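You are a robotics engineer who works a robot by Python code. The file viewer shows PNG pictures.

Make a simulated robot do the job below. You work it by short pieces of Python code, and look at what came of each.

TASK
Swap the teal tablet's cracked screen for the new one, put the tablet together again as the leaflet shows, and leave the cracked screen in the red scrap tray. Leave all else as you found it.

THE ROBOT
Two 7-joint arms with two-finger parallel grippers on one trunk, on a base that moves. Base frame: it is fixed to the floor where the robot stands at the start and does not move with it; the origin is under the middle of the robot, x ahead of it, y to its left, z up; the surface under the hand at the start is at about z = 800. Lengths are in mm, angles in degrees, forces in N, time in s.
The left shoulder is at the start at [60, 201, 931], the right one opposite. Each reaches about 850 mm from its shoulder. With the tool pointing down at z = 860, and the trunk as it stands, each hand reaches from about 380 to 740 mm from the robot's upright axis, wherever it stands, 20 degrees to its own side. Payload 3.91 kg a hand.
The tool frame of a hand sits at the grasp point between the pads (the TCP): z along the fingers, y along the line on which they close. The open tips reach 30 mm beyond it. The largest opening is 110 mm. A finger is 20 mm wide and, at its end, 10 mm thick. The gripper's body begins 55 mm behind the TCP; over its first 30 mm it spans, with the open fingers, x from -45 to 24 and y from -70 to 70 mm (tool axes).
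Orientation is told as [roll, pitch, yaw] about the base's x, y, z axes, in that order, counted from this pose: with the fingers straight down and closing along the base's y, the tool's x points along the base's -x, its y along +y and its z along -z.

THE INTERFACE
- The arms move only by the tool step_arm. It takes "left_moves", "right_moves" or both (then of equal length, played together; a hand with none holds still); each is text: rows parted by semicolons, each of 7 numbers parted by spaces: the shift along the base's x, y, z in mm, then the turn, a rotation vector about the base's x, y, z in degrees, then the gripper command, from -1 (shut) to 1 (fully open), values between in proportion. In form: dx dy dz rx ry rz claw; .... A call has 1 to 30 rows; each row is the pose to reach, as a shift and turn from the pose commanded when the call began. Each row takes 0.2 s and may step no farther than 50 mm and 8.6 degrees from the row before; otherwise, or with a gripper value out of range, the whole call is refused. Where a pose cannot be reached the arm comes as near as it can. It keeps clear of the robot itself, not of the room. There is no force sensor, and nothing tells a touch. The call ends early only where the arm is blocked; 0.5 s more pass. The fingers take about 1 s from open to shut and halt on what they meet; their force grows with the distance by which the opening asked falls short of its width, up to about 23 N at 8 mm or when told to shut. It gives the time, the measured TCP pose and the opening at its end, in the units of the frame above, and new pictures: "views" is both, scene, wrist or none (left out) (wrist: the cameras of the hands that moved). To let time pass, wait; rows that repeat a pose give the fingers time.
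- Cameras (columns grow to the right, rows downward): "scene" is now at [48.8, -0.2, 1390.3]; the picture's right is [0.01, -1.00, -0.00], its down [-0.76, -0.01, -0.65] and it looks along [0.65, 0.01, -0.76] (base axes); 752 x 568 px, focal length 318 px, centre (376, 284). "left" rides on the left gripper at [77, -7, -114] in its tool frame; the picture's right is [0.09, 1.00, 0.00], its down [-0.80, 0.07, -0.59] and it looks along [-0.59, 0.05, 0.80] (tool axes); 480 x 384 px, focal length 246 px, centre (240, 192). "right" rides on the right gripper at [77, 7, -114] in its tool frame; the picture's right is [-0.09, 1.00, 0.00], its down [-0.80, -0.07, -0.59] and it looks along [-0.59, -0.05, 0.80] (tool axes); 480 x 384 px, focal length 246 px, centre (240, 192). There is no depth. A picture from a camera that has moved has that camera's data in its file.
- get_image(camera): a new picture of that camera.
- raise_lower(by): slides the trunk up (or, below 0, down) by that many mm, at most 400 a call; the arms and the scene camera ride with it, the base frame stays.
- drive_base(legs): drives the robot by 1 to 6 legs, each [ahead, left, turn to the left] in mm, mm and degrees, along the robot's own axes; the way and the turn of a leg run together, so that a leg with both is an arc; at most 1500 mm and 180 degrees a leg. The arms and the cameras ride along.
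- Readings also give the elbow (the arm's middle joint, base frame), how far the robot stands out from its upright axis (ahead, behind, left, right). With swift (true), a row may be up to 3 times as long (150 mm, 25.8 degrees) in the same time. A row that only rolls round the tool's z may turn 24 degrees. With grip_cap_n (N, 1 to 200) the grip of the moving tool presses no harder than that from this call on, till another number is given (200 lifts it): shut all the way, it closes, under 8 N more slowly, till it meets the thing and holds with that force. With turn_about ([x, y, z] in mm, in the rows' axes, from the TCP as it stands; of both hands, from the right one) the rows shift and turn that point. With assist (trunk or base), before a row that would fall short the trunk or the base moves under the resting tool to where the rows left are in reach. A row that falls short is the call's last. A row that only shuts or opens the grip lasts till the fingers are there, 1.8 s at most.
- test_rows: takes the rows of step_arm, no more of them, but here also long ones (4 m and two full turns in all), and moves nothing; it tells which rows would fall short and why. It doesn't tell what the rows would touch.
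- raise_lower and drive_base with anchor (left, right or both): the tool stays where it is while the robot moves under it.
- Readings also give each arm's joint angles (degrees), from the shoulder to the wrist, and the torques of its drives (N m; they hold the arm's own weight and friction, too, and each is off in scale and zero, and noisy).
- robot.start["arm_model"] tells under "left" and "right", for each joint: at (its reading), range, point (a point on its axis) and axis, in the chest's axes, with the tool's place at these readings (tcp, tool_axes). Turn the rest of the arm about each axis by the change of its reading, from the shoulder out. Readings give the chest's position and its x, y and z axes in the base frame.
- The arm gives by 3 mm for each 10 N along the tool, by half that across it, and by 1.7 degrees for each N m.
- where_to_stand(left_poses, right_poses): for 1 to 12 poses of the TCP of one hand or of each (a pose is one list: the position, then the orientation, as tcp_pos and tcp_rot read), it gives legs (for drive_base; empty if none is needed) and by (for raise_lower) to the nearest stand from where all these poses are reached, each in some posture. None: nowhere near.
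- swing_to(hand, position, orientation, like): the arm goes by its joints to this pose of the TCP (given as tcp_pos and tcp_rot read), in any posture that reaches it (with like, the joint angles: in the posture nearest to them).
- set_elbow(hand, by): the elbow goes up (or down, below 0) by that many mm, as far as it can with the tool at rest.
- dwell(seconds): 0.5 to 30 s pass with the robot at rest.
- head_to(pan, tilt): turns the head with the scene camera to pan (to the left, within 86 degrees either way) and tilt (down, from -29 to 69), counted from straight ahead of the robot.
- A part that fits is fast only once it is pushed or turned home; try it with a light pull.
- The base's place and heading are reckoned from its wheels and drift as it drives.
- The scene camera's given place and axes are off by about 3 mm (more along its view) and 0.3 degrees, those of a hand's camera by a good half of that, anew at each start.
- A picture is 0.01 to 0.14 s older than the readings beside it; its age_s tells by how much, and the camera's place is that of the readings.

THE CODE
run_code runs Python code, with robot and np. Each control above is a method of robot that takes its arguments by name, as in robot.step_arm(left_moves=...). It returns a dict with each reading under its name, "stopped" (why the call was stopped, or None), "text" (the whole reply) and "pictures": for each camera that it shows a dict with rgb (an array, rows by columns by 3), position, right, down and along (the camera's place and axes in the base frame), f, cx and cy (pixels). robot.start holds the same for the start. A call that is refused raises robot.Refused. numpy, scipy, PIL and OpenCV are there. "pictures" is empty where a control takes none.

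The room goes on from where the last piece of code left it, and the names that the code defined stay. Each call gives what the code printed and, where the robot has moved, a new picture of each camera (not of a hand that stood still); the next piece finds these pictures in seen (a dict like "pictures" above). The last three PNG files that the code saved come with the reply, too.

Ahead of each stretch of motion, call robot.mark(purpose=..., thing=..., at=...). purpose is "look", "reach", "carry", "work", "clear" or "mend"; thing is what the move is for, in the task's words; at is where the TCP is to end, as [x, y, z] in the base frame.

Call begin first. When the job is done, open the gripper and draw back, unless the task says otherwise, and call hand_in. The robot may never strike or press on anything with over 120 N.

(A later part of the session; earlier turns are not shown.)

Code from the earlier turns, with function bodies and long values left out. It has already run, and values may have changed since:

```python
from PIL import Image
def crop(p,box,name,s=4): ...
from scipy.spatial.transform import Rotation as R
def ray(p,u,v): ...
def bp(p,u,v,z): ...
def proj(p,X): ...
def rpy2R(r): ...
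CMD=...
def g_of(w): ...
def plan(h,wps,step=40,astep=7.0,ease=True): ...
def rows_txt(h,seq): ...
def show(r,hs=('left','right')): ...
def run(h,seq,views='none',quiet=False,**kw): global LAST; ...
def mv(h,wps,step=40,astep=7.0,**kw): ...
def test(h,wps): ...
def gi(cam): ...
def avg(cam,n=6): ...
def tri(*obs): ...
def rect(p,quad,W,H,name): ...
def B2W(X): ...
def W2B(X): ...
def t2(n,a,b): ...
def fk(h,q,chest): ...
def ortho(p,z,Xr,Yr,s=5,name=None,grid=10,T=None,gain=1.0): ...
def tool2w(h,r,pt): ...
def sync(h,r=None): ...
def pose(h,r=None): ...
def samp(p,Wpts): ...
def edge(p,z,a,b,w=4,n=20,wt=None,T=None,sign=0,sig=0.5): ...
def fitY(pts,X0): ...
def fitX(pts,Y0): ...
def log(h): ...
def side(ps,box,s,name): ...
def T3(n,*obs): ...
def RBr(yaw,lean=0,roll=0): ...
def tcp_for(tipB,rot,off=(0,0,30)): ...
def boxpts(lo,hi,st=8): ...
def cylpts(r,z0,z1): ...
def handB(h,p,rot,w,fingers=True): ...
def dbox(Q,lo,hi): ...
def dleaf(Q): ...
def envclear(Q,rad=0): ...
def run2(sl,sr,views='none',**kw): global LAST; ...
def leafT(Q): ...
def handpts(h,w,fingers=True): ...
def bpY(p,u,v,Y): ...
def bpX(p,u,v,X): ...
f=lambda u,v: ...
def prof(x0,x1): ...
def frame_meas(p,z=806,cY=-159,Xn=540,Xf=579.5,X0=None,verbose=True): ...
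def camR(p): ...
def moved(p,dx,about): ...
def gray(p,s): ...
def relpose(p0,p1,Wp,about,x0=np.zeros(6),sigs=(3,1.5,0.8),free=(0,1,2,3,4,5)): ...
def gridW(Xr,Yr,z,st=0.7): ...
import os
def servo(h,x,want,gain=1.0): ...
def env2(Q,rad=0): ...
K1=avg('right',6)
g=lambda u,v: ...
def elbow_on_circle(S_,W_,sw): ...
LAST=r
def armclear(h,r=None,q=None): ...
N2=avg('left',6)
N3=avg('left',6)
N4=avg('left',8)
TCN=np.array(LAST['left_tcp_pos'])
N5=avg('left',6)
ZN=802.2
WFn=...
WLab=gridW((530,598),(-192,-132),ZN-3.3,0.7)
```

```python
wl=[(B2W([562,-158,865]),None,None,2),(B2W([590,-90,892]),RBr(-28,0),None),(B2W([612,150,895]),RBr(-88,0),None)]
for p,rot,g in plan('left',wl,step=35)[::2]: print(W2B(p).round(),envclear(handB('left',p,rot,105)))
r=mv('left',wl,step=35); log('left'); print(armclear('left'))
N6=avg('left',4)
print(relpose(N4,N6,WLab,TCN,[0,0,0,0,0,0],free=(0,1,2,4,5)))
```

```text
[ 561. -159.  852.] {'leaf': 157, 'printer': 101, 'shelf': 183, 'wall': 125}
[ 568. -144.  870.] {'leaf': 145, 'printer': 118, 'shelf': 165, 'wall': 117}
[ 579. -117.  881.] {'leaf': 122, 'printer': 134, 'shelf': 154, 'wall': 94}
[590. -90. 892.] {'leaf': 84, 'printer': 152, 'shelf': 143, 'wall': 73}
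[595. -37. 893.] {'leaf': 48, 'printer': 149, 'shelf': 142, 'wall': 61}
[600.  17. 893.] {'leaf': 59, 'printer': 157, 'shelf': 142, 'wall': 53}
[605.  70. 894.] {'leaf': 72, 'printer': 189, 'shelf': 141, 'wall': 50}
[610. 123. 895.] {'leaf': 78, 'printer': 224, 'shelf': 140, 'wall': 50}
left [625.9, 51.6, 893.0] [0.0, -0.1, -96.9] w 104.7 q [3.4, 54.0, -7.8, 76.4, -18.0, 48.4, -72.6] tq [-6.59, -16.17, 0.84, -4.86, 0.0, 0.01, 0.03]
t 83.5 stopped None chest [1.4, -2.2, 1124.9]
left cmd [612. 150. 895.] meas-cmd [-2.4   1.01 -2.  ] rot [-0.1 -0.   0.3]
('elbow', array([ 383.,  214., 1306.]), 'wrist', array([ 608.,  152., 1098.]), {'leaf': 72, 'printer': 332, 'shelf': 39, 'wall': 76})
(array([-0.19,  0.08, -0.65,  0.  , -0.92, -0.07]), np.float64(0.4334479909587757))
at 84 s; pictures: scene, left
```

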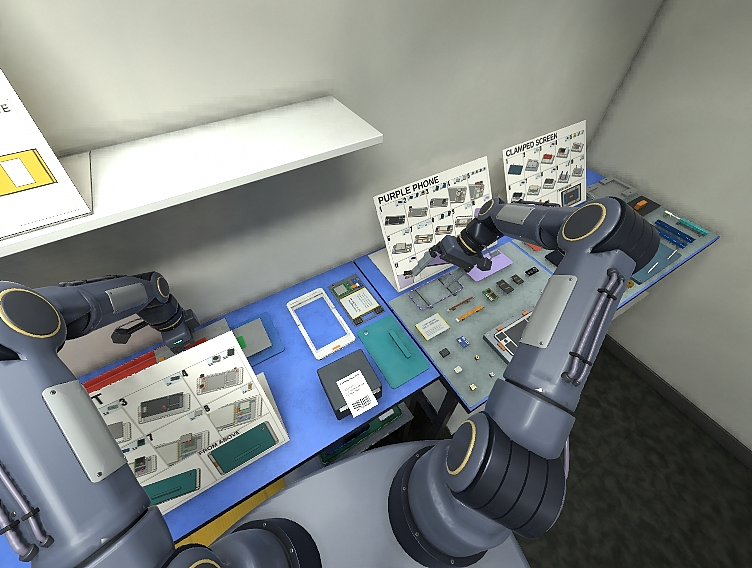

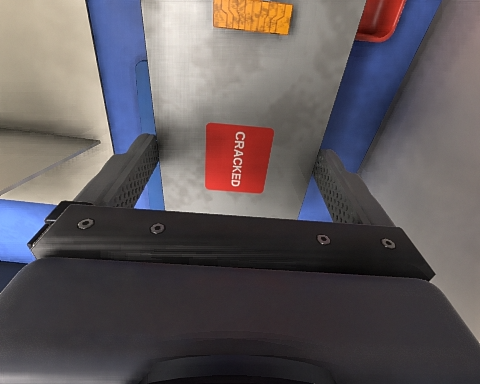

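```python
r=mv('left',[(B2W([618,335,885]),None,None),(B2W([619,362,870]),None,None,2)],step=35); log('left'); print(armclear('left'))
N7=avg('left',4)
ortho(N7,818,(510,740),(230,520),4,'a.png')
```

```text
left [669.3, 260.6, 870.0] [0.0, 0.2, -97.0] w 104.7 q [27.8, 54.3, -4.7, 64.6, -17.4, 52.1, -97.1] tq [-6.1, -17.73, 0.98, -5.42, -0.04, 0.04, 0.02]
t 86.3 stopped None chest [2.4, -0.5, 1125.7]
left cmd [619. 362. 870.] meas-cmd [0.03 2.26 0.  ] rot [0.2  0.01 0.2 ]
('elbow', array([ 375.,  324., 1267.]), 'wrist', array([ 617.,  365., 1075.]), {'leaf': 54, 'printer': 346, 'shelf': 66, 'wall': 67})
at 86 s; pictures: scene, left, a.png
```

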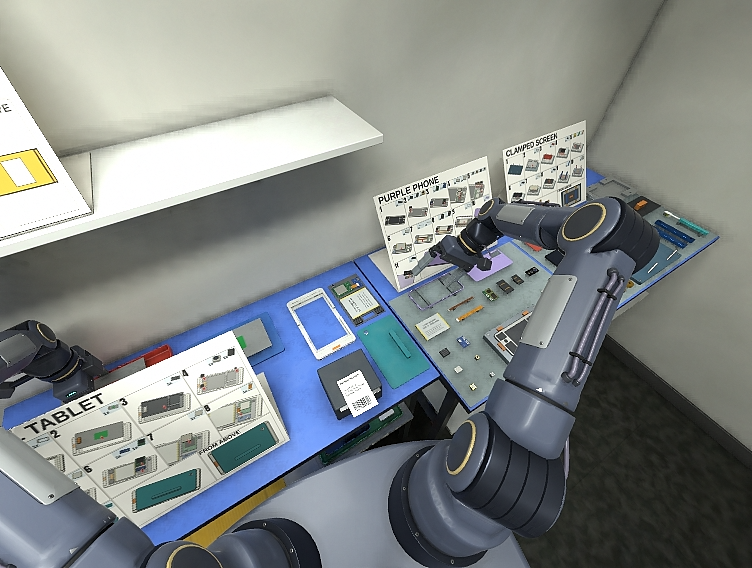

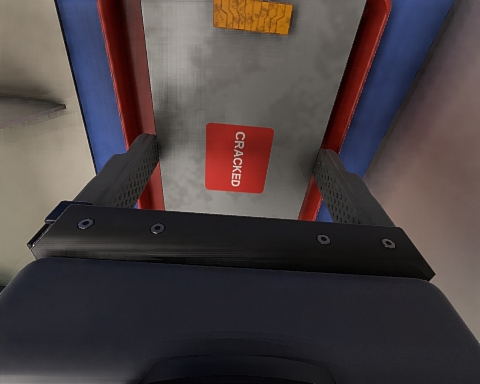

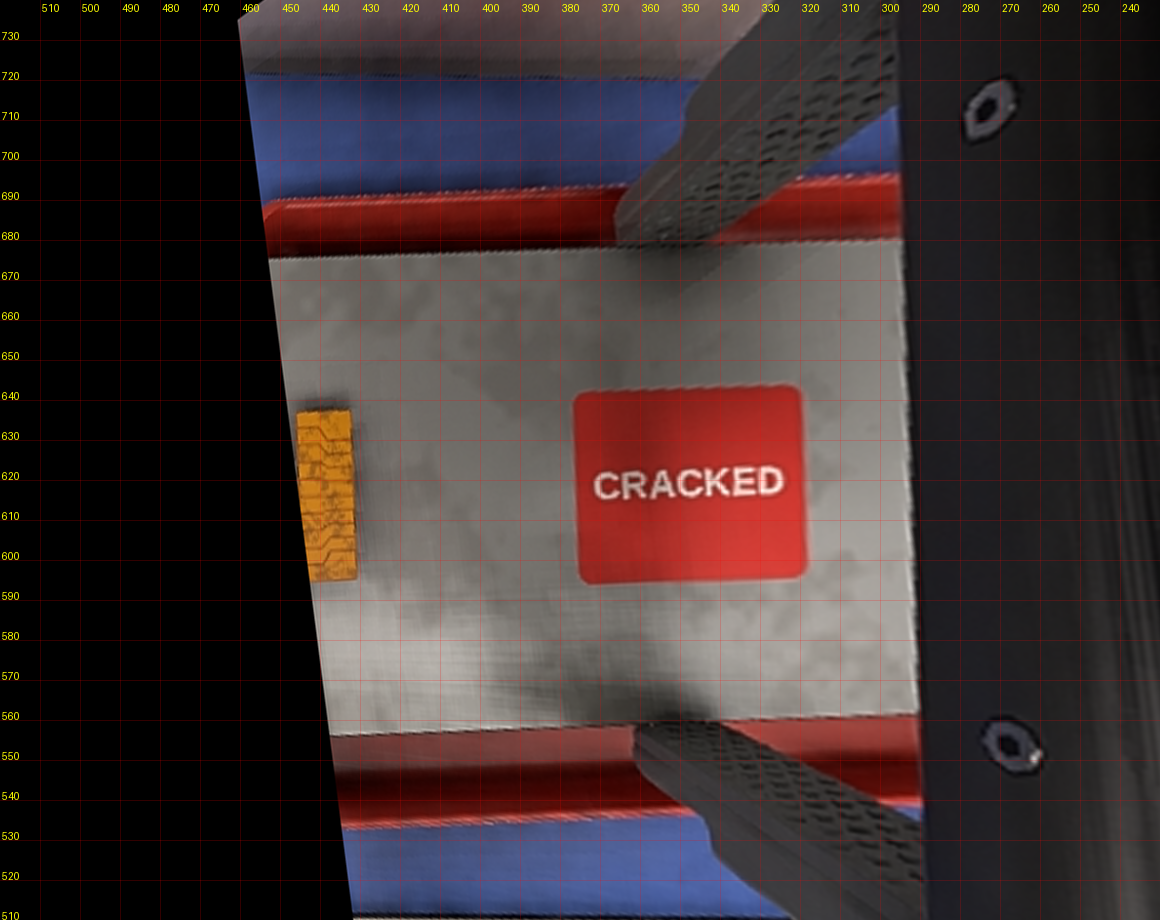

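```python
ortho(N6,818,(640,740),(180,280),8,'a.png'); ortho(N7,818,(640,740),(400,500),8,'b.png')
A=Image.open('a.png');B_=Image.open('b.png');o=Image.new('RGB',(A.width*2,A.height));o.paste(B_,(0,0));o.paste(A,(A.width,0));o.save('a.png'); os.remove('b.png')
T3('tray far-right rim',(N6,386,37),(K1,*g(1018,659))) if False else None
gk=lambda u,v:(240+u/6,v/6)
T3('far-right',(N6,386,37),(K1,*gk(1018,659)))
T3('far-left',(N7,389,-2),(K1,*gk(1312,490)))
```

```text
far-right [691.1  226.06 830.12] [[2.5, 0.8], [-0.1, -0.8]]
far-left [680.77 453.74 832.91] [[2.1, 0.6], [-0.0, -0.4]]
at 86 s; pictures: a.png
```

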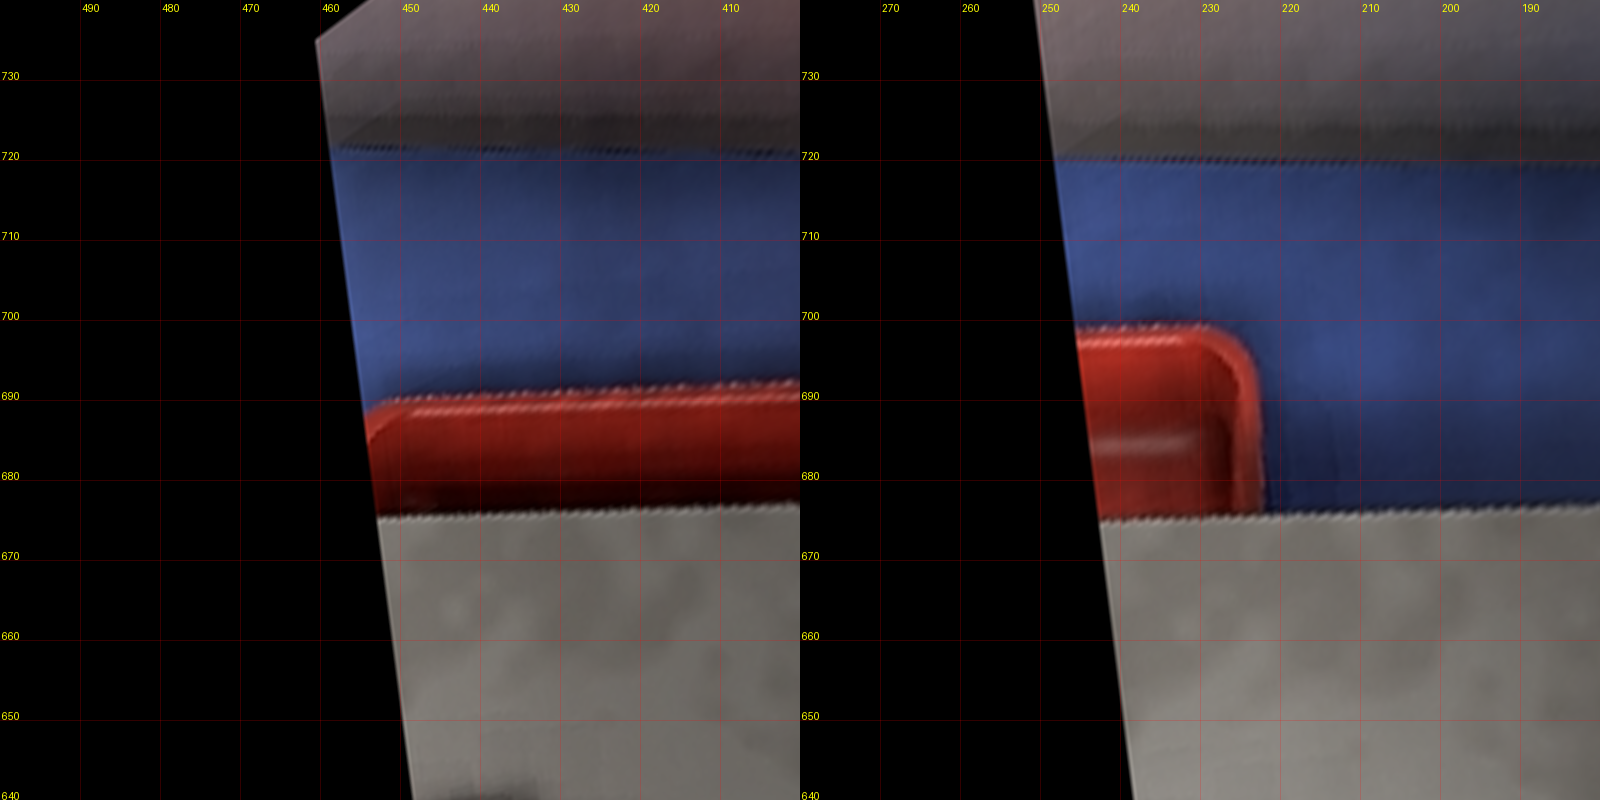

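```python
robot.mark(purpose='carry',thing="the cracked screen, into the red scrap tray",at=list(B2W([616.5,338,832])))
r=mv('left',[(B2W([616.8,339,864]),RBr(-87.8,0),None,2),(B2W([616.5,338,845]),None,None,2),(B2W([616.5,338,833]),None,None,2)]); log('left'); print(armclear('left'))
N8=avg('left',4)
ortho(N8,828,(520,720),(260,450),5,'a.png'); print(W2B(N8['position']))
```

```text
left [661.9, 234.5, 833.7] [0.0, 0.2, -97.1] w 104.7 q [26.1, 57.9, -5.2, 66.2, -18.1, 47.4, -93.8] tq [-4.3, -15.84, 0.62, -4.52, -0.15, -0.09, -0.04]
t 87.8 stopped None chest [2.0, -0.7, 1125.8]
left cmd [616.5 338.  833. ] meas-cmd [-0.61 -0.69  0.7 ] rot [ 0.2   0.01 -0.1 ]
('elbow', array([ 387.,  313., 1251.]), 'wrist', array([ 616.,  338., 1040.]), {'leaf': 35, 'printer': 346, 'shelf': 77, 'wall': 68})
[606.98 412.96 948.8 ]
at 88 s; pictures: scene, left, a.png
```

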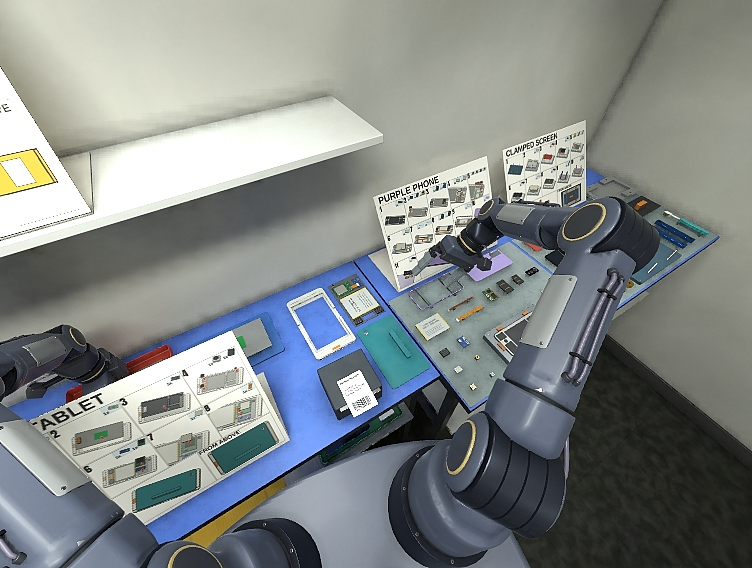

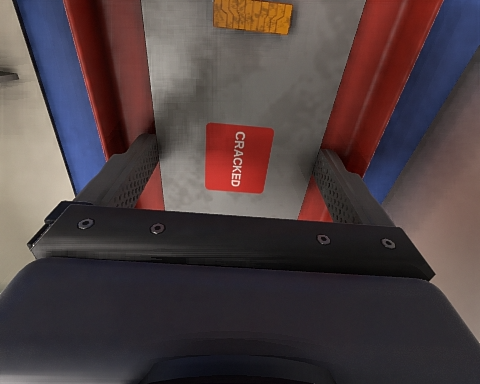

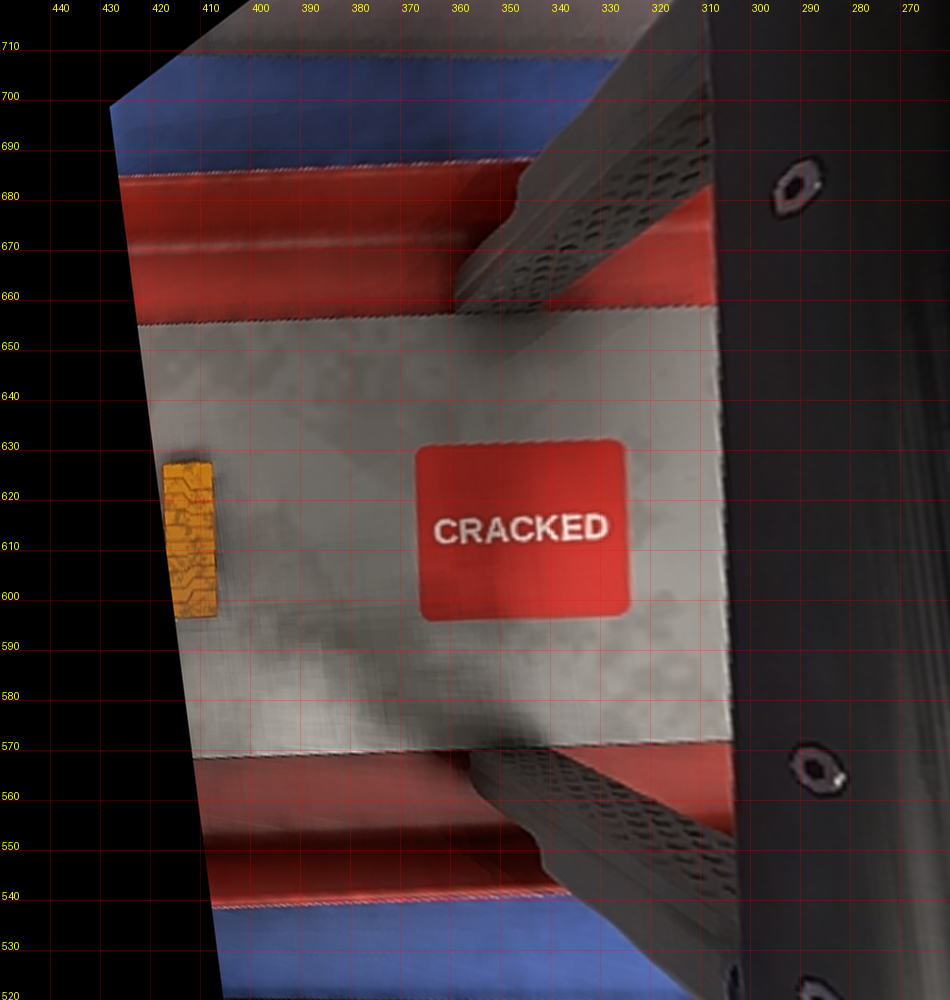

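```python
robot.mark(purpose='clear',thing="the cracked screen in the red scrap tray",at=list(B2W([616,330,885])))
r=mv('left',[(None,None,g_of(108.2))],quiet=True)
r=mv('left',[(B2W([616.5,338,845]),None,None,2),(B2W([616,335,885]),None,1,2)]); log('left')
N9=avg('left',4)
robot.mark(purpose='reach',thing="the new screen",at=list(B2W([598,76,848])))
r=mv('left',[(B2W([602,130,892]),RBr(-90,0),None),(B2W([598,76,876]),None,None,2)],step=42); log('left'); print(armclear('left'))
N10=avg('left',6)
crop(N9,(0,0,480,240),'b.png',2.5)
ortho(N10,818,(520,680),(-30,190),6,'a.png'); print(pose('left'),W2B(N10['position']))
```

```text
left [661.6, 232.1, 882.0] [0.0, 0.2, -97.1] w 108.4 q [24.4, 52.0, -4.9, 68.6, -18.1, 51.5, -93.4] tq [-5.18, -17.07, 1.19, -5.19, 0.02, 0.05, -0.04]
t 89.8 stopped None chest [2.3, -0.6, 1125.7]
left cmd [616. 335. 885.] meas-cmd [-0.02 -0.11 -3.  ] rot [ 0.2   0.01 -0.1 ]
left [603.4, -22.3, 872.8] [0.0, -0.1, -99.2] w 108.4 q [-3.9, 59.4, -7.5, 75.9, -18.7, 46.3, -65.6] tq [-5.92, -16.97, 1.14, -4.42, -0.02, -0.03, -0.06]
t 92.0 stopped None chest [3.1, -2.4, 1125.2]
left cmd [598.  76. 876.] meas-cmd [ 1.2  -1.54 -3.2 ] rot [-0.1 -0.   0. ]
('elbow', array([ 394.,  168., 1293.]), 'wrist', array([ 599.,   74., 1078.]), {'leaf': 56, 'printer': 273, 'shelf': 48, 'wall': 85})
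(array([599.2 ,  74.46, 872.8 ]), array([  0. ,  -0.1, -90. ]), 108.4) [593.63 150.75 988.1 ]
at 92 s; pictures: scene, left, b.png, a.png
```

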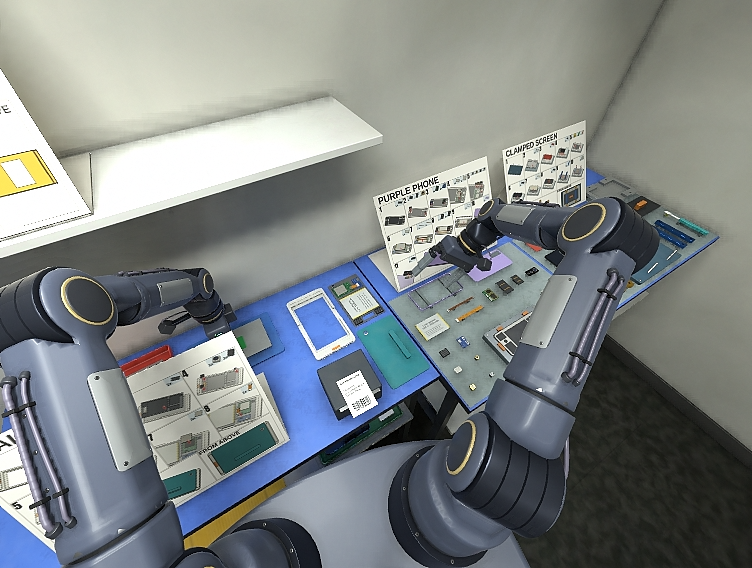

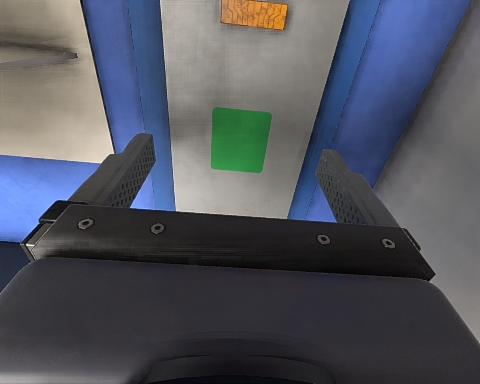

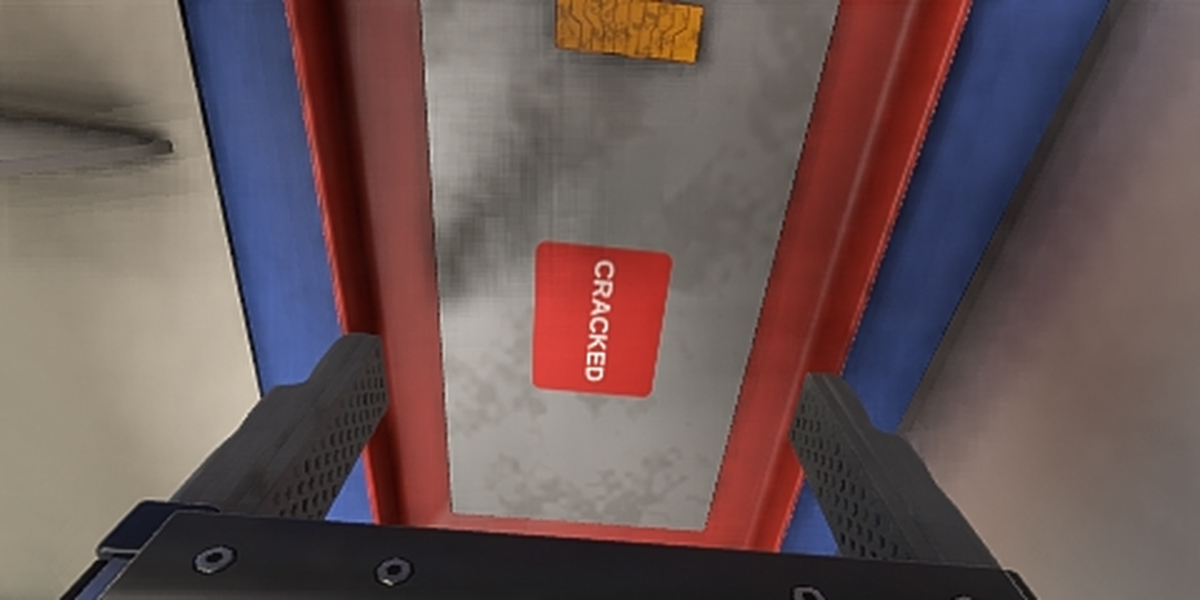

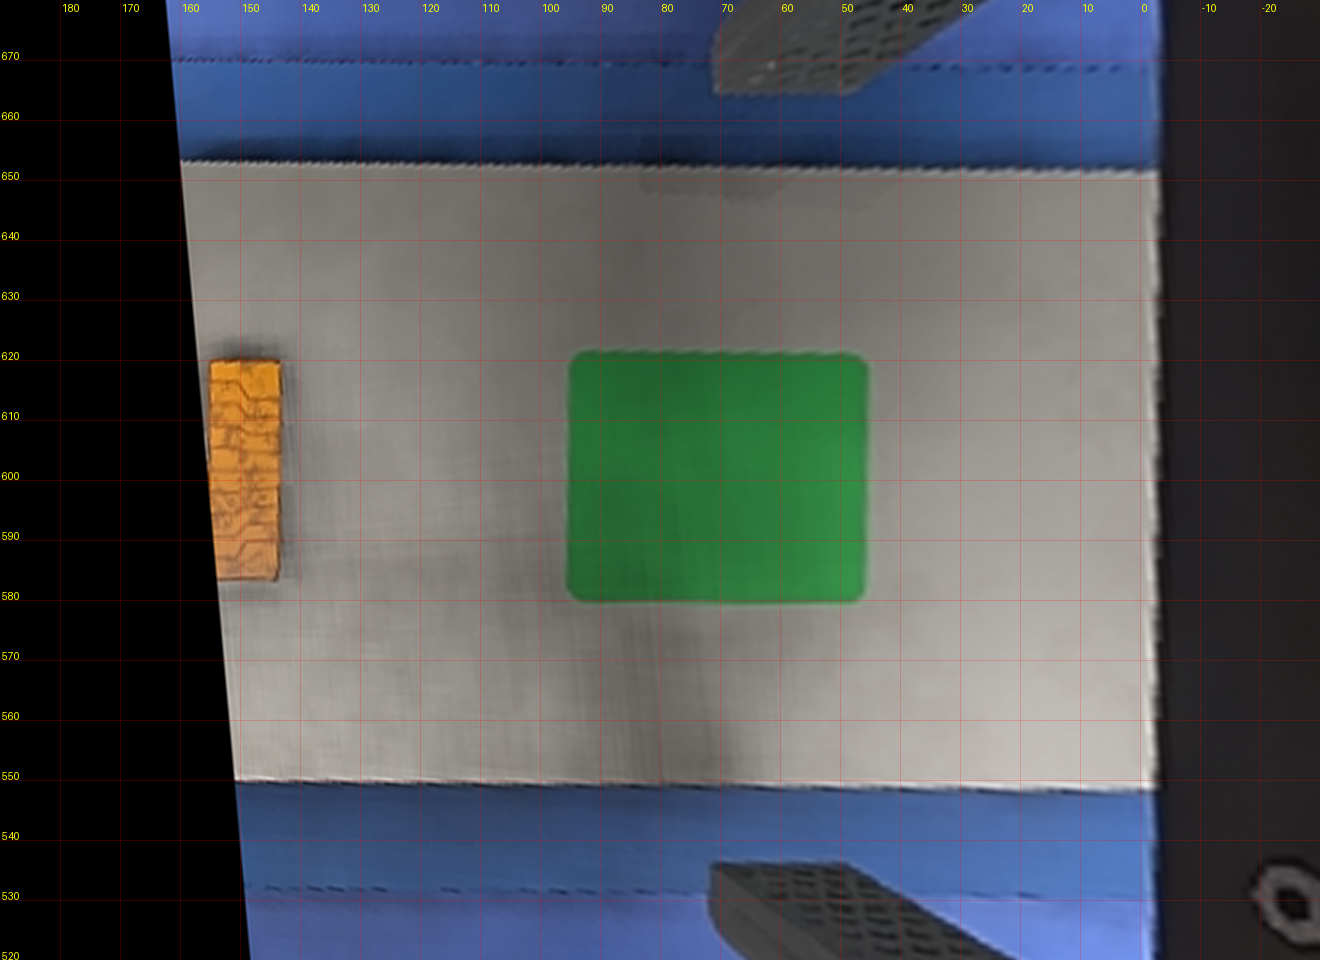

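```python
def asview(p,ref):
    q=dict(ref); q['rgb']=p['rgb']; return q
CAMN=W2B(N4['position'])
def screen_meas(p,z0,x0=0,y0=0,w=3,verbose=True):
    """screen in hand-fixed coordinates (those of N4); z0: guessed drop below the old grip"""
    q=asview(p,N4); z=799-z0
    for it in range(3):
        L=fitY(edge(q,z,(488,-109.3+y0),(540,-108.9+y0),w=w,sig=0.6),560); Rr=fitY(edge(q,z,(492,-214.3+y0),(540,-213.8+y0),w=w,sig=0.6),560)
        sat=dict(q); im=np.asarray(q['rgb'],float); s=im.max(2)-im.min(2); sat['rgb']=np.dstack([s,s,s])
        ln=fitX(edge(sat,z,(540.8+x0,-147+y0),(541.1+x0,-177+y0),w=w),-161.6+y0); lf=fitX(edge(sat,z,(591.4+x0,-147+y0),(591.7+x0,-177+y0),w=w),-161.6+y0)
        ll=fitY(edge(sat,z,(546+x0,-140.6+y0),(586+x0,-140.2+y0),w=w),566+x0); lr=fitY(edge(sat,z,(546+x0,-183.2+y0),(586+x0,-182.8+y0),w=w),566+x0)
        Wd=(L[0]-Rr[0])-40*np.radians(L[1]-Rr[1])
        z=CAMN[2]-(CAMN[2]-z)*104.9/Wd
        x0=(ln[0]+lf[0])/2-566.2; y0=(L[0]+Rr[0])/2+161.2; w=2
    if verbose: print('drop %.2f'%(799-z),'label X %.2f'%((ln[0]+lf[0])/2),'Y %.2f'%((L[0]+Rr[0])/2),'labY %.2f'%((ll[0]+lr[0])/2),'yaw %.2f'%((L[1]+Rr[1])/2),'conv %.2f'%(L[1]-Rr[1]),'label %.2f x %.2f'%(lf[0]-ln[0],ll[0]-lr[0]),'res',L[2],Rr[2])
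    return np.array([(ln[0]+lf[0])/2,(L[0]+Rr[0])/2,z,(L[1]+Rr[1])/2])
ref_s=screen_meas(N6,0); screen_meas(N7,0); screen_meas(N8,0)
s10=screen_meas(N10,28,0,0,w=5); print(s10-ref_s)
```

```text
drop -0.05 label X 566.18 Y -161.75 labY -161.94 yaw 0.51 conv -0.08 label 50.80 x 42.51 res 0.05 0.05
drop -0.29 label X 566.04 Y -161.63 labY -161.97 yaw 0.61 conv -0.03 label 50.73 x 42.43 res 0.03 0.02
drop 0.15 label X 566.32 Y -161.75 labY -161.93 yaw 0.58 conv 0.47 label 51.06 x 42.58 res 0.06 0.05
drop 27.62 label X 565.48 Y -160.41 labY -160.63 yaw 0.23 conv -0.01 label 50.42 x 42.13 res 0.04 0.06
[ -0.7    1.34 -27.66  -0.29]
at 92 s; pictures: none, as the robot has not moved
```

```python
def hand_delta(h,d,yaw_ref=0.75):
    """d=(fwd,left,up,yaw) in hand-fixed axes -> new command"""
    yaw=(R.from_euler('z',9.2,degrees=True)*CMD[h]['r']).as_euler('xyz',degrees=True)[2]-yaw_ref
    v=R.from_euler('z',yaw,degrees=True).apply([d[0],d[1],d[2]])
    return CMD[h]['p']+B2W(v), R.from_euler('z',d[3],degrees=True)*CMD[h]['r']
d=s10-ref_s; d[2]+=6
p,rot=hand_delta('left',d); print(W2B(p))
r=mv('left',[(p,rot,None,3)]); log('left')
N11=avg('left',6); s11=screen_meas(N11,6); print(s11-ref_s)
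```

```text
[599.35  76.68 854.34]
left [604.1, -21.7, 852.7] [0.0, -0.1, -99.2] w 108.4 q [-2.8, 61.9, -7.6, 75.1, -19.0, 44.4, -65.7] tq [-6.46, -17.14, 1.04, -4.52, -0.06, -0.09, 0.03]
t 92.9 stopped None chest [3.2, -2.4, 1125.2]
left cmd [599.35  76.68 854.34] meas-cmd [ 0.44 -1.52 -1.64] rot [-0.1   0.    0.28]
drop 7.15 label X 567.74 Y -160.94 labY -161.17 yaw 0.27 conv -0.01 label 50.45 x 42.20 res 0.06 0.05
[ 1.55  0.82 -7.2  -0.24]
at 93 s; pictures: scene, left
```

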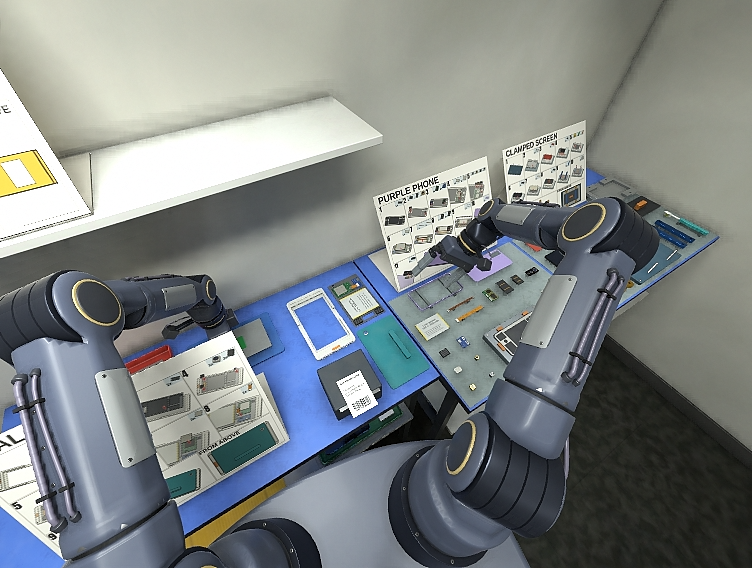

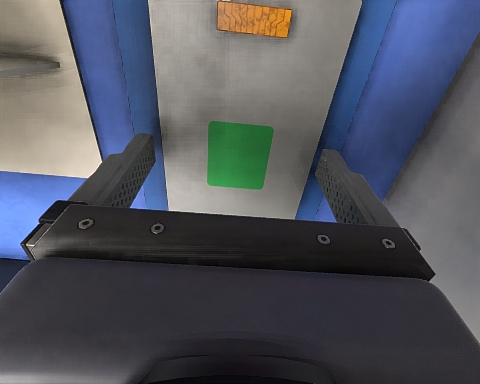

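```python
d=s11-ref_s; d[2]-=1.0; d[0]*=0.8
p,rot=hand_delta('left',d)
r=mv('left',[(p+[0,0,4],rot,None,1),(p,rot,None,2)]); log('left')
N12=avg('left',6); s12=screen_meas(N12,-0.5); print(s12-ref_s)
crop(N12,(100,0,400,230),'a.png',4.5)
```

```text
left [604.1, -21.4, 844.3] [-0.1, -0.1, -99.5] w 108.4 q [-2.6, 63.0, -7.6, 74.5, -19.2, 43.9, -66.1] tq [-6.24, -16.57, 1.0, -4.57, -0.01, 0.05, -0.04]
t 93.9 stopped None chest [3.1, -2.4, 1125.2]
left cmd [600.15  75.42 846.14] meas-cmd [-0.4   0.04 -1.84] rot [-0.1   0.1   0.23]
drop -1.83 label X 567.24 Y -161.55 labY -161.64 yaw 0.72 conv 0.14 label 50.51 x 42.12 res 0.04 0.05
[1.05 0.2  1.78 0.21]
at 94 s; pictures: scene, left, a.png
```

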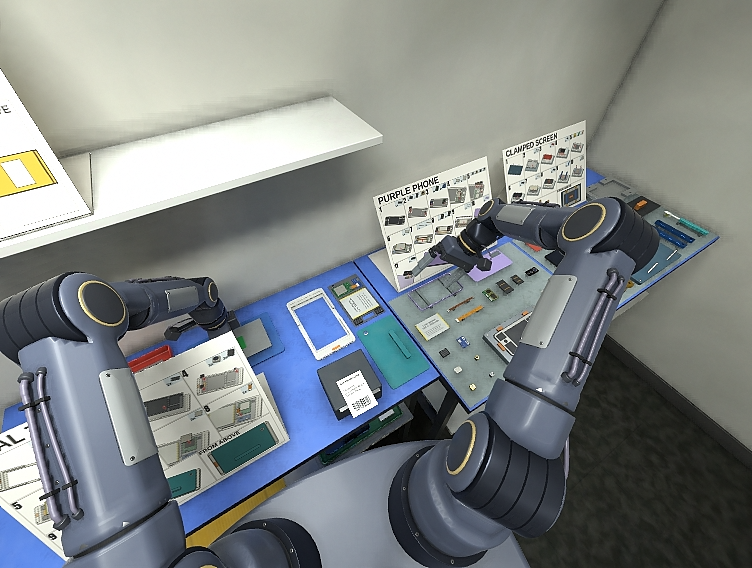

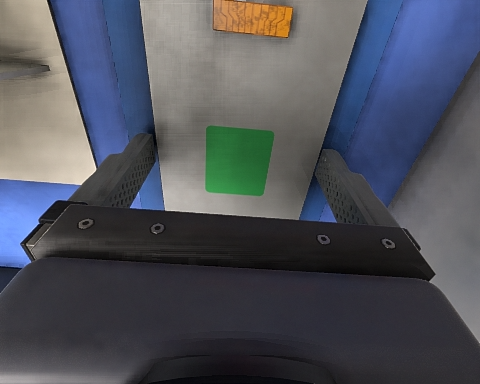

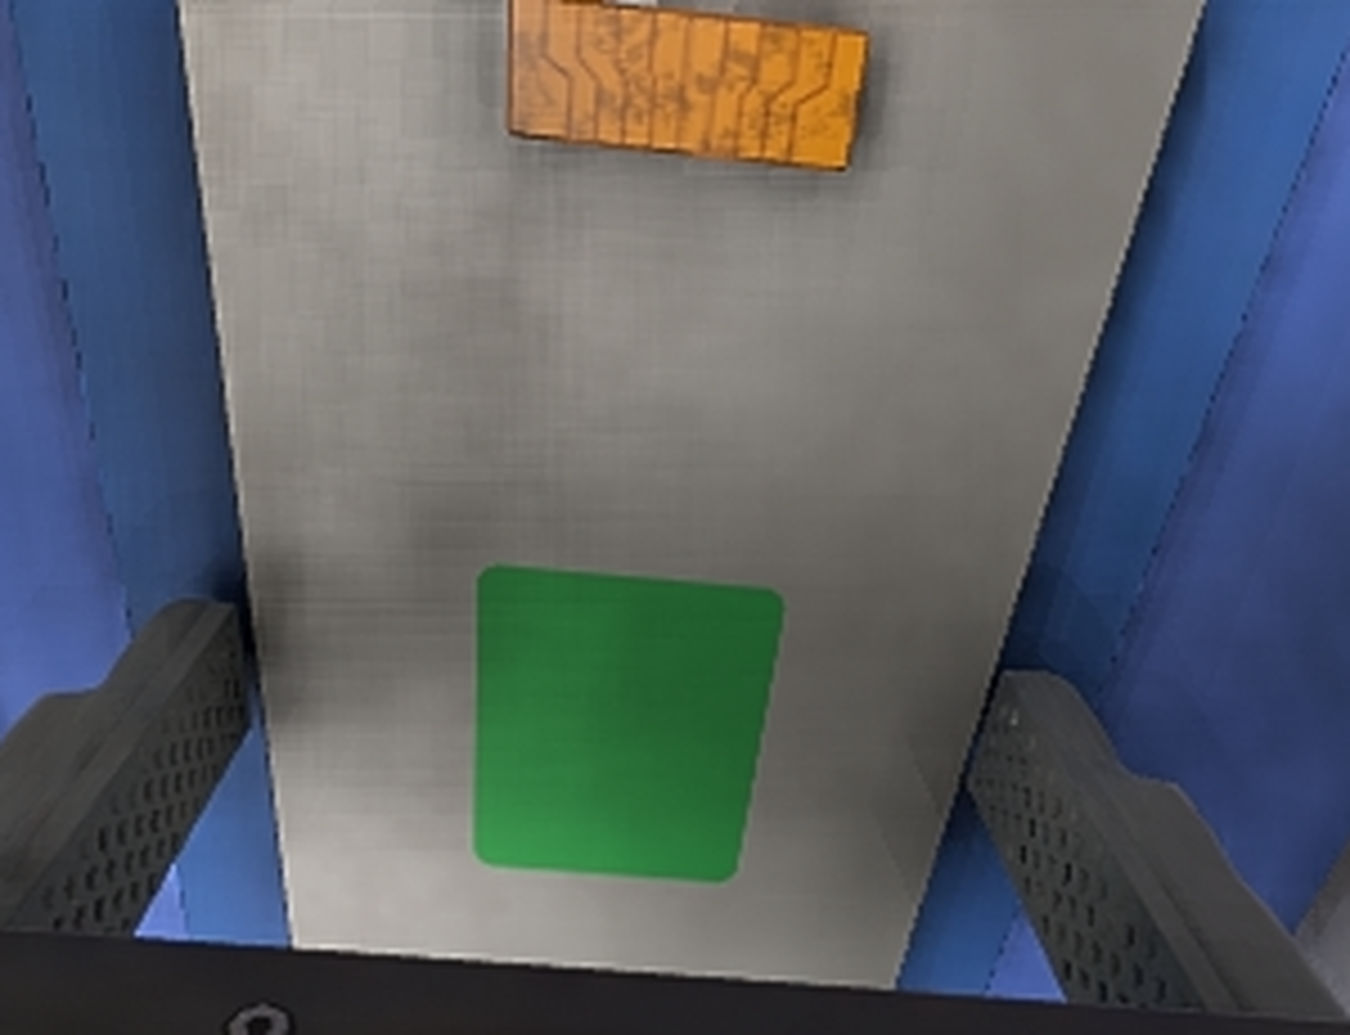

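```python
r=mv('left',[(CMD['left']['p']+[0,0,0.6],None,None,1),(None,None,g_of(99))]); log('left')
N13=avg('left',6); s13=screen_meas(N13,-1); print(s13-ref_s)
robot.mark(purpose='carry',thing="the new screen, into the tablet's frame",at=list(B2W([559,-160,830])))
r=mv('left',[(CMD['left']['p']+[0,0,12],None,None,3)]); log('left')
N14=avg('left',6); s14=screen_meas(N14,-1); print(s14-ref_s)
```

```text
left [605.0, -22.1, 845.4] [-0.2, 0.0, -99.5] w 104.4 q [-2.7, 63.0, -7.6, 74.4, -19.2, 44.1, -66.0] tq [-6.43, -15.81, 1.33, -4.1, 0.11, -0.05, -0.03]
t 95.2 stopped None chest [3.0, -2.3, 1125.3]
left cmd [600.15  75.42 846.74] meas-cmd [ 0.6  -0.51 -1.34] rot [0.   0.2  0.23]
drop -0.76 label X 566.95 Y -161.75 labY -161.97 yaw 0.73 conv 0.09 label 50.54 x 42.27 res 0.05 0.04
[0.77 0.   0.72 0.22]
left [604.2, -23.1, 856.0] [-0.2, 0.1, -99.6] w 104.4 q [-3.2, 61.6, -7.5, 75.1, -19.2, 45.0, -65.9] tq [-6.79, -16.71, 1.29, -4.8, 0.03, 0.11, -0.02]
t 96.1 stopped None chest [3.1, -2.4, 1125.2]
left cmd [600.15  75.42 858.74] meas-cmd [-0.03 -1.63 -2.74] rot [0.1  0.2  0.13]
drop -0.76 label X 566.96 Y -161.69 labY -161.97 yaw 0.75 conv 0.12 label 50.54 x 42.25 res 0.04 0.04
[0.78 0.06 0.72 0.24]
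at 96 s; pictures: scene, left
```

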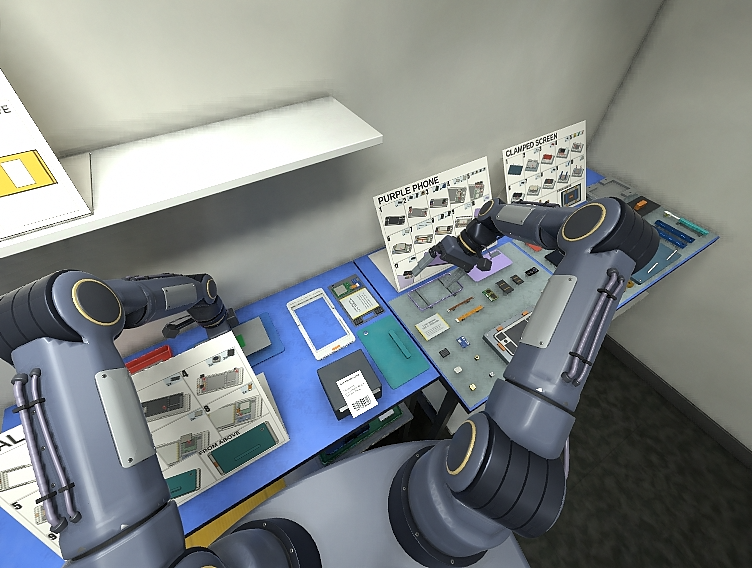

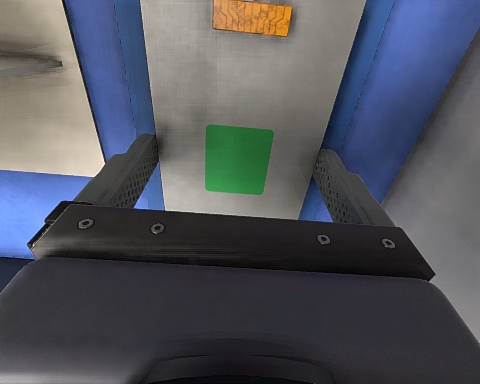

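```python
wl=[(B2W([598,40,880]),RBr(-80,0),None,2),(B2W([580,-110,880]),RBr(-15,0),None),(B2W([559,-159.6,858]),RBr(0.5,0),None,3),(B2W([558.6,-159.6,844]),None,None,2)]
for p,rot,g in plan('left',wl,step=35)[::2]: print(W2B(p).round(),envclear(handB('left',p,rot,105)))
r=mv('left',wl,step=35); log('left'); print(armclear('left'))
def frameL(p,z0,x0=0,y0=0,w=3,verbose=True):
    """frame in the left hand's coordinates; returns notch near X, centre Y at X=560, top z, yaw"""
    q=asview(p,N4); z=802.2-z0
    for it in range(3):
        kw=dict(w=w,wt=(1,0.5,-1),sig=0.6)
        L=fitY(np.vstack([edge(q,z,(486,-101.5+y0),(536+x0,-101.1+y0),**kw),edge(q,z,(594+x0,-100.6+y0),(603,-100.5+y0),n=5,**kw)]),560)
        Rr=fitY(np.vstack([edge(q,z,(492,-222.2+y0),(536+x0,-221.7+y0),**kw),edge(q,z,(594+x0,-221.1+y0),(603,-221+y0),n=5,**kw)]),560)
        kw=dict(w=w,wt=(1,0.5,-1),n=4,sig=0.5)
        a=edge(q,z,(541.3+x0,L[0]-0.9-0.2),(541.3+x0,L[0]-1.9-0.2),**kw)[:,0].mean(); b=edge(q,z,(542.2+x0,Rr[0]+0.5-0.2),(542.2+x0,Rr[0]+1.3-0.2),**kw)[:,0].mean()
        Wd=L[0]-Rr[0]-40*np.radians(L[1]-Rr[1]); k=120.8/Wd
        z=CAMN[2]-(CAMN[2]-z)*k
        x0=CAMN[0]+((a+b)/2-CAMN[0])*k-541.7; y0=CAMN[1]+((L[0]+Rr[0])/2-CAMN[1])*k+161.1; w=1.8
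    out=np.array([(a+b)/2,(L[0]+Rr[0])/2,z,(L[1]+Rr[1])/2])
    if verbose: print('frame',out,'conv %.2f'%(L[1]-Rr[1]),'a,b %.2f %.2f'%(a,b),'res',L[2],Rr[2])
    return out
ref_f=frameL(N4,0); frameL(N5,6.5)
N15=avg('left',6); f15=frameL(N15,10); s15=screen_meas(N15,-0.7)
print(relpose(N4,N15,WFn,TCN,[0,0,10,0,0,0],sigs=(2,1.2,.8),free=(0,1,2,5)))
ortho(asview(N15,N4),f15[2],(475,615),(-235,-85),8,'a.png')
```

```text
[599.  58. 869.] {'leaf': 78, 'printer': 170, 'shelf': 166, 'wall': 63}
[596.  25. 880.] {'leaf': 72, 'printer': 158, 'shelf': 155, 'wall': 60}
[593.  -5. 880.] {'leaf': 66, 'printer': 142, 'shelf': 155, 'wall': 60}
[589. -35. 880.] {'leaf': 51, 'printer': 138, 'shelf': 155, 'wall': 65}
[585. -65. 880.] {'leaf': 63, 'printer': 144, 'shelf': 155, 'wall': 74}
[582. -95. 880.] {'leaf': 95, 'printer': 135, 'shelf': 155, 'wall': 87}
[ 573. -127.  873.] {'leaf': 136, 'printer': 123, 'shelf': 162, 'wall': 107}
[ 559. -160.  858.] {'leaf': 155, 'printer': 104, 'shelf': 177, 'wall': 127}
[ 559. -160.  844.] {'leaf': 159, 'printer': 94, 'shelf': 191, 'wall': 127}
left [526.8, -247.9, 842.0] [0.3, -0.1, -8.6] w 104.4 q [-33.0, 82.5, -25.2, 53.8, 8.5, 54.4, 33.4] tq [-6.19, -19.63, -0.74, -5.48, -0.01, -0.08, -0.06]
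t 100.0 stopped None chest [3.6, -3.1, 1126.4]
left cmd [ 558.6 -159.6  844. ] meas-cmd [ 1.06 -0.89 -2.  ] rot [ 0.3 -0.1  0.1]
('elbow', array([ 347.,  -24., 1230.]), 'wrist', array([ 561., -161., 1049.]), {'leaf': 99, 'printer': 186, 'shelf': 115, 'wall': 123})
frame [ 541.85 -161.15  802.29    0.52] conv 0.04 a,b 541.45 542.25 res 0.05 0.03
frame [ 542.3  -161.96  795.76    0.6 ] conv 0.12 a,b 541.70 542.90 res 0.07 0.04
frame [ 542.58 -159.82  791.2     0.93] conv 0.02 a,b 541.51 543.66 res 0.04 0.06
drop -2.35 label X 566.00 Y -161.88 labY -162.01 yaw 0.65 conv -0.26 label 49.96 x 41.85 res 0.07 0.07
(array([-0.56, -1.29, 10.9 ,  0.  ,  0.  , -0.45]), np.float64(0.37684699124857546))
at 100 s; pictures: scene, left, a.png
```

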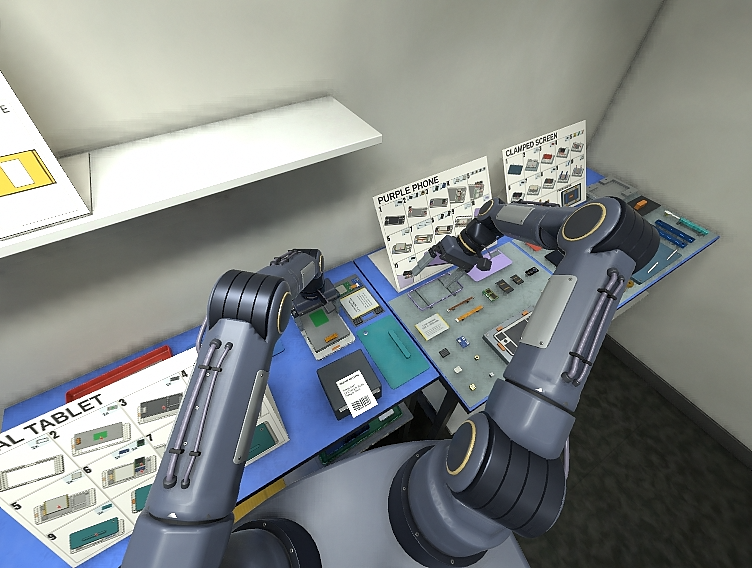

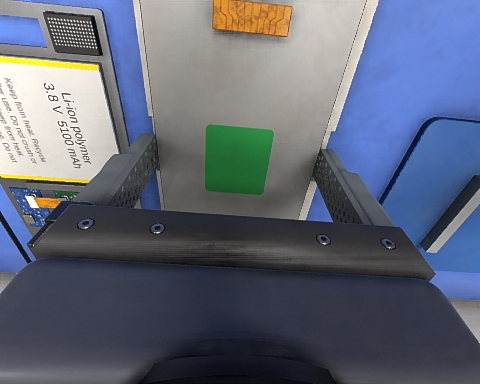

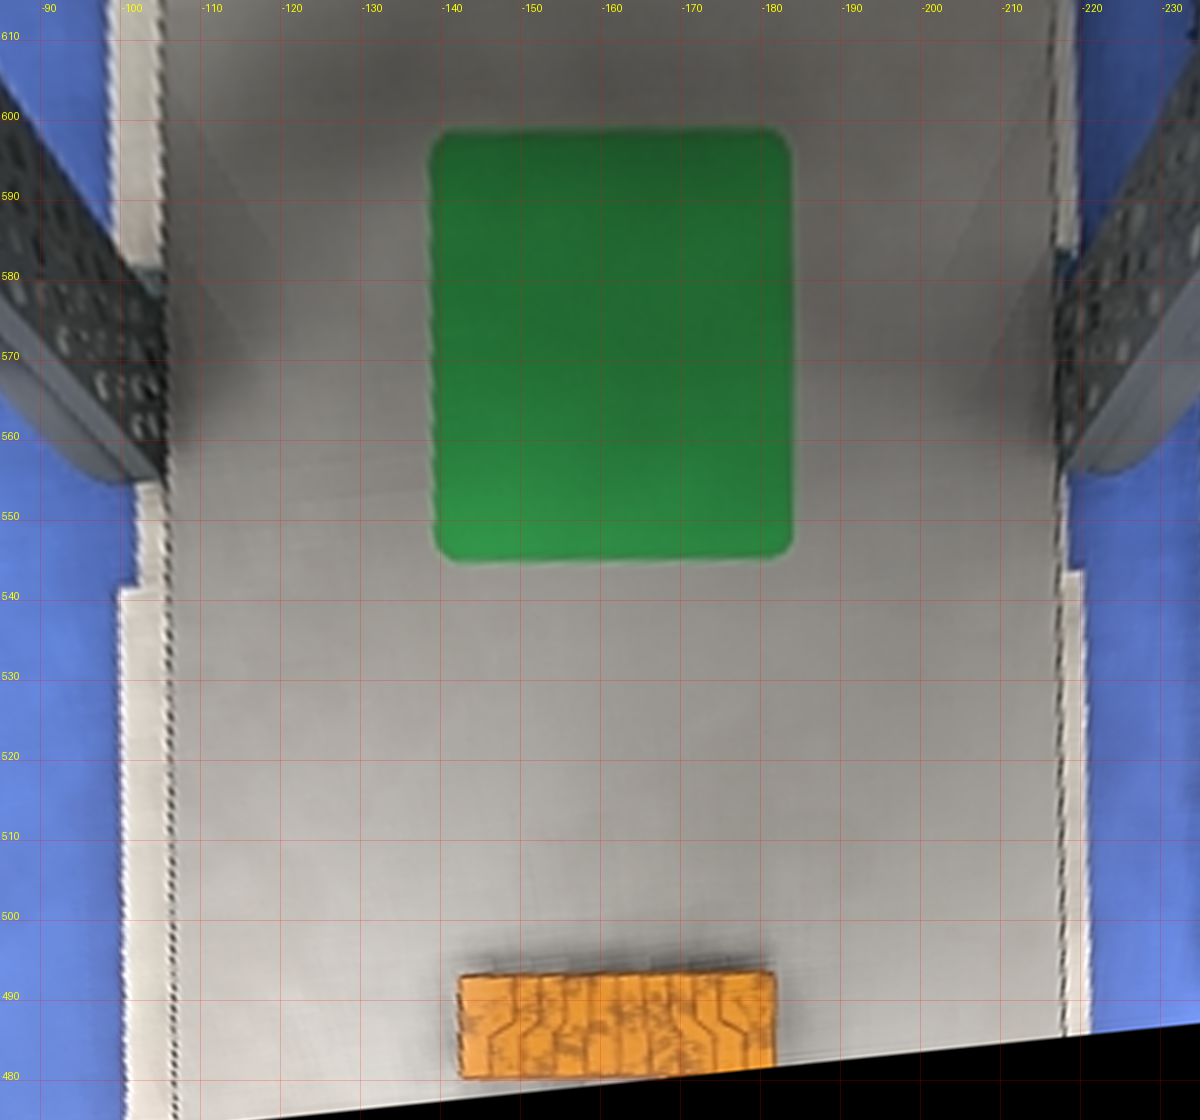

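```python
WLC=np.vstack([gridW((534,598),(-190,-134),799.8,0.7)])
print('in hand',relpose(asview(N14,N4),N15,WLC,TCN,free=(0,1,2,5)))
TGT=np.array([542.63,-161.7,796.2,0.75])
d=f15-TGT; print(d)
p,rot=hand_delta('left',d)
r=mv('left',[(p,rot,None,3)]); log('left')
N16=avg('left',6); f16=frameL(N16,6); print(f16-TGT)
```

```text
in hand (array([-0.03, -0.04, -0.27,  0.  ,  0.  ,  0.07]), np.float64(0.5156120346521433))
[-0.05  1.88 -5.    0.18]
left [526.7, -245.4, 837.8] [0.3, -0.2, -8.8] w 104.4 q [-32.8, 82.7, -25.1, 54.4, 8.5, 53.7, 33.3] tq [-6.36, -19.38, -0.95, -5.14, 0.01, 0.0, -0.04]
t 100.9 stopped None chest [3.6, -3.1, 1126.3]
left cmd [ 558.56 -157.72  839.  ] meas-cmd [ 0.6  -0.31 -1.2 ] rot [ 0.3  -0.2  -0.28]
frame [ 543.22 -162.62  796.12    0.95] conv 0.11 a,b 542.22 544.22 res 0.06 0.07
[ 0.59 -0.92 -0.08  0.2 ]
at 101 s; pictures: scene, left
```

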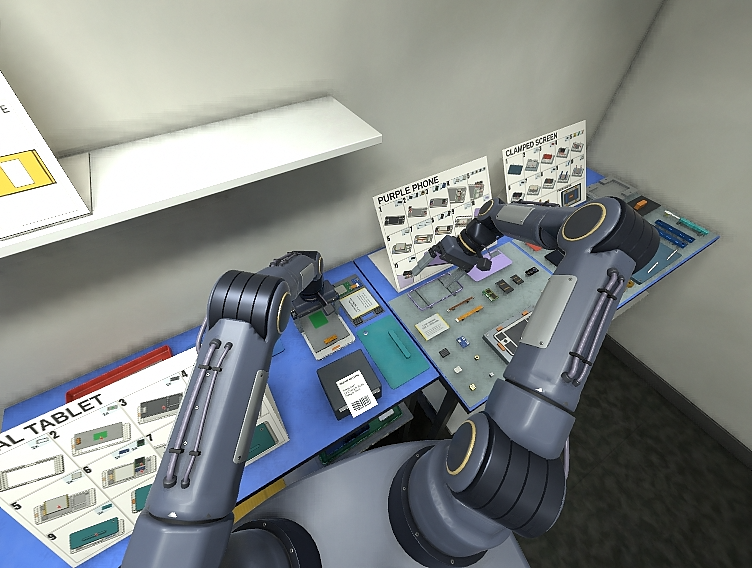

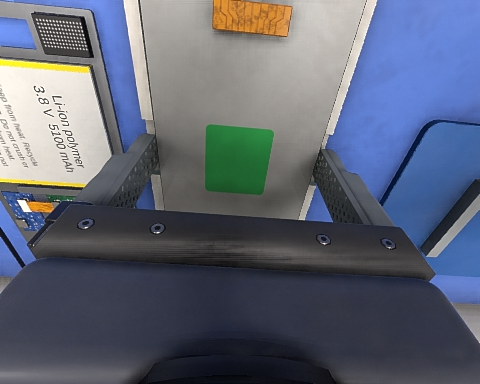

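```python
d=f16-TGT; d[2]=-0.3; d[1]*=0.85
p,rot=hand_delta('left',d)
r=mv('left',[(p,rot,None,1)]); log('left')
N17=avg('left',6); f17=frameL(N17,6); print(f17-TGT)
```

```text
left [527.2, -245.5, 837.6] [0.4, -0.1, -8.2] w 104.4 q [-32.8, 82.8, -25.2, 54.1, 8.6, 53.9, 33.7] tq [-6.13, -19.44, -0.77, -5.69, 0.01, 0.05, -0.07]
t 101.5 stopped None chest [3.6, -3.1, 1126.3]
left cmd [ 559.15 -158.5   838.7 ] meas-cmd [ 0.52  0.45 -1.1 ] rot [ 0.4  -0.09  0.13]
frame [ 543.31 -162.44  796.36    0.51] conv 0.12 a,b 542.69 543.94 res 0.06 0.03
[ 0.68 -0.74  0.16 -0.24]
at 102 s; pictures: scene
```

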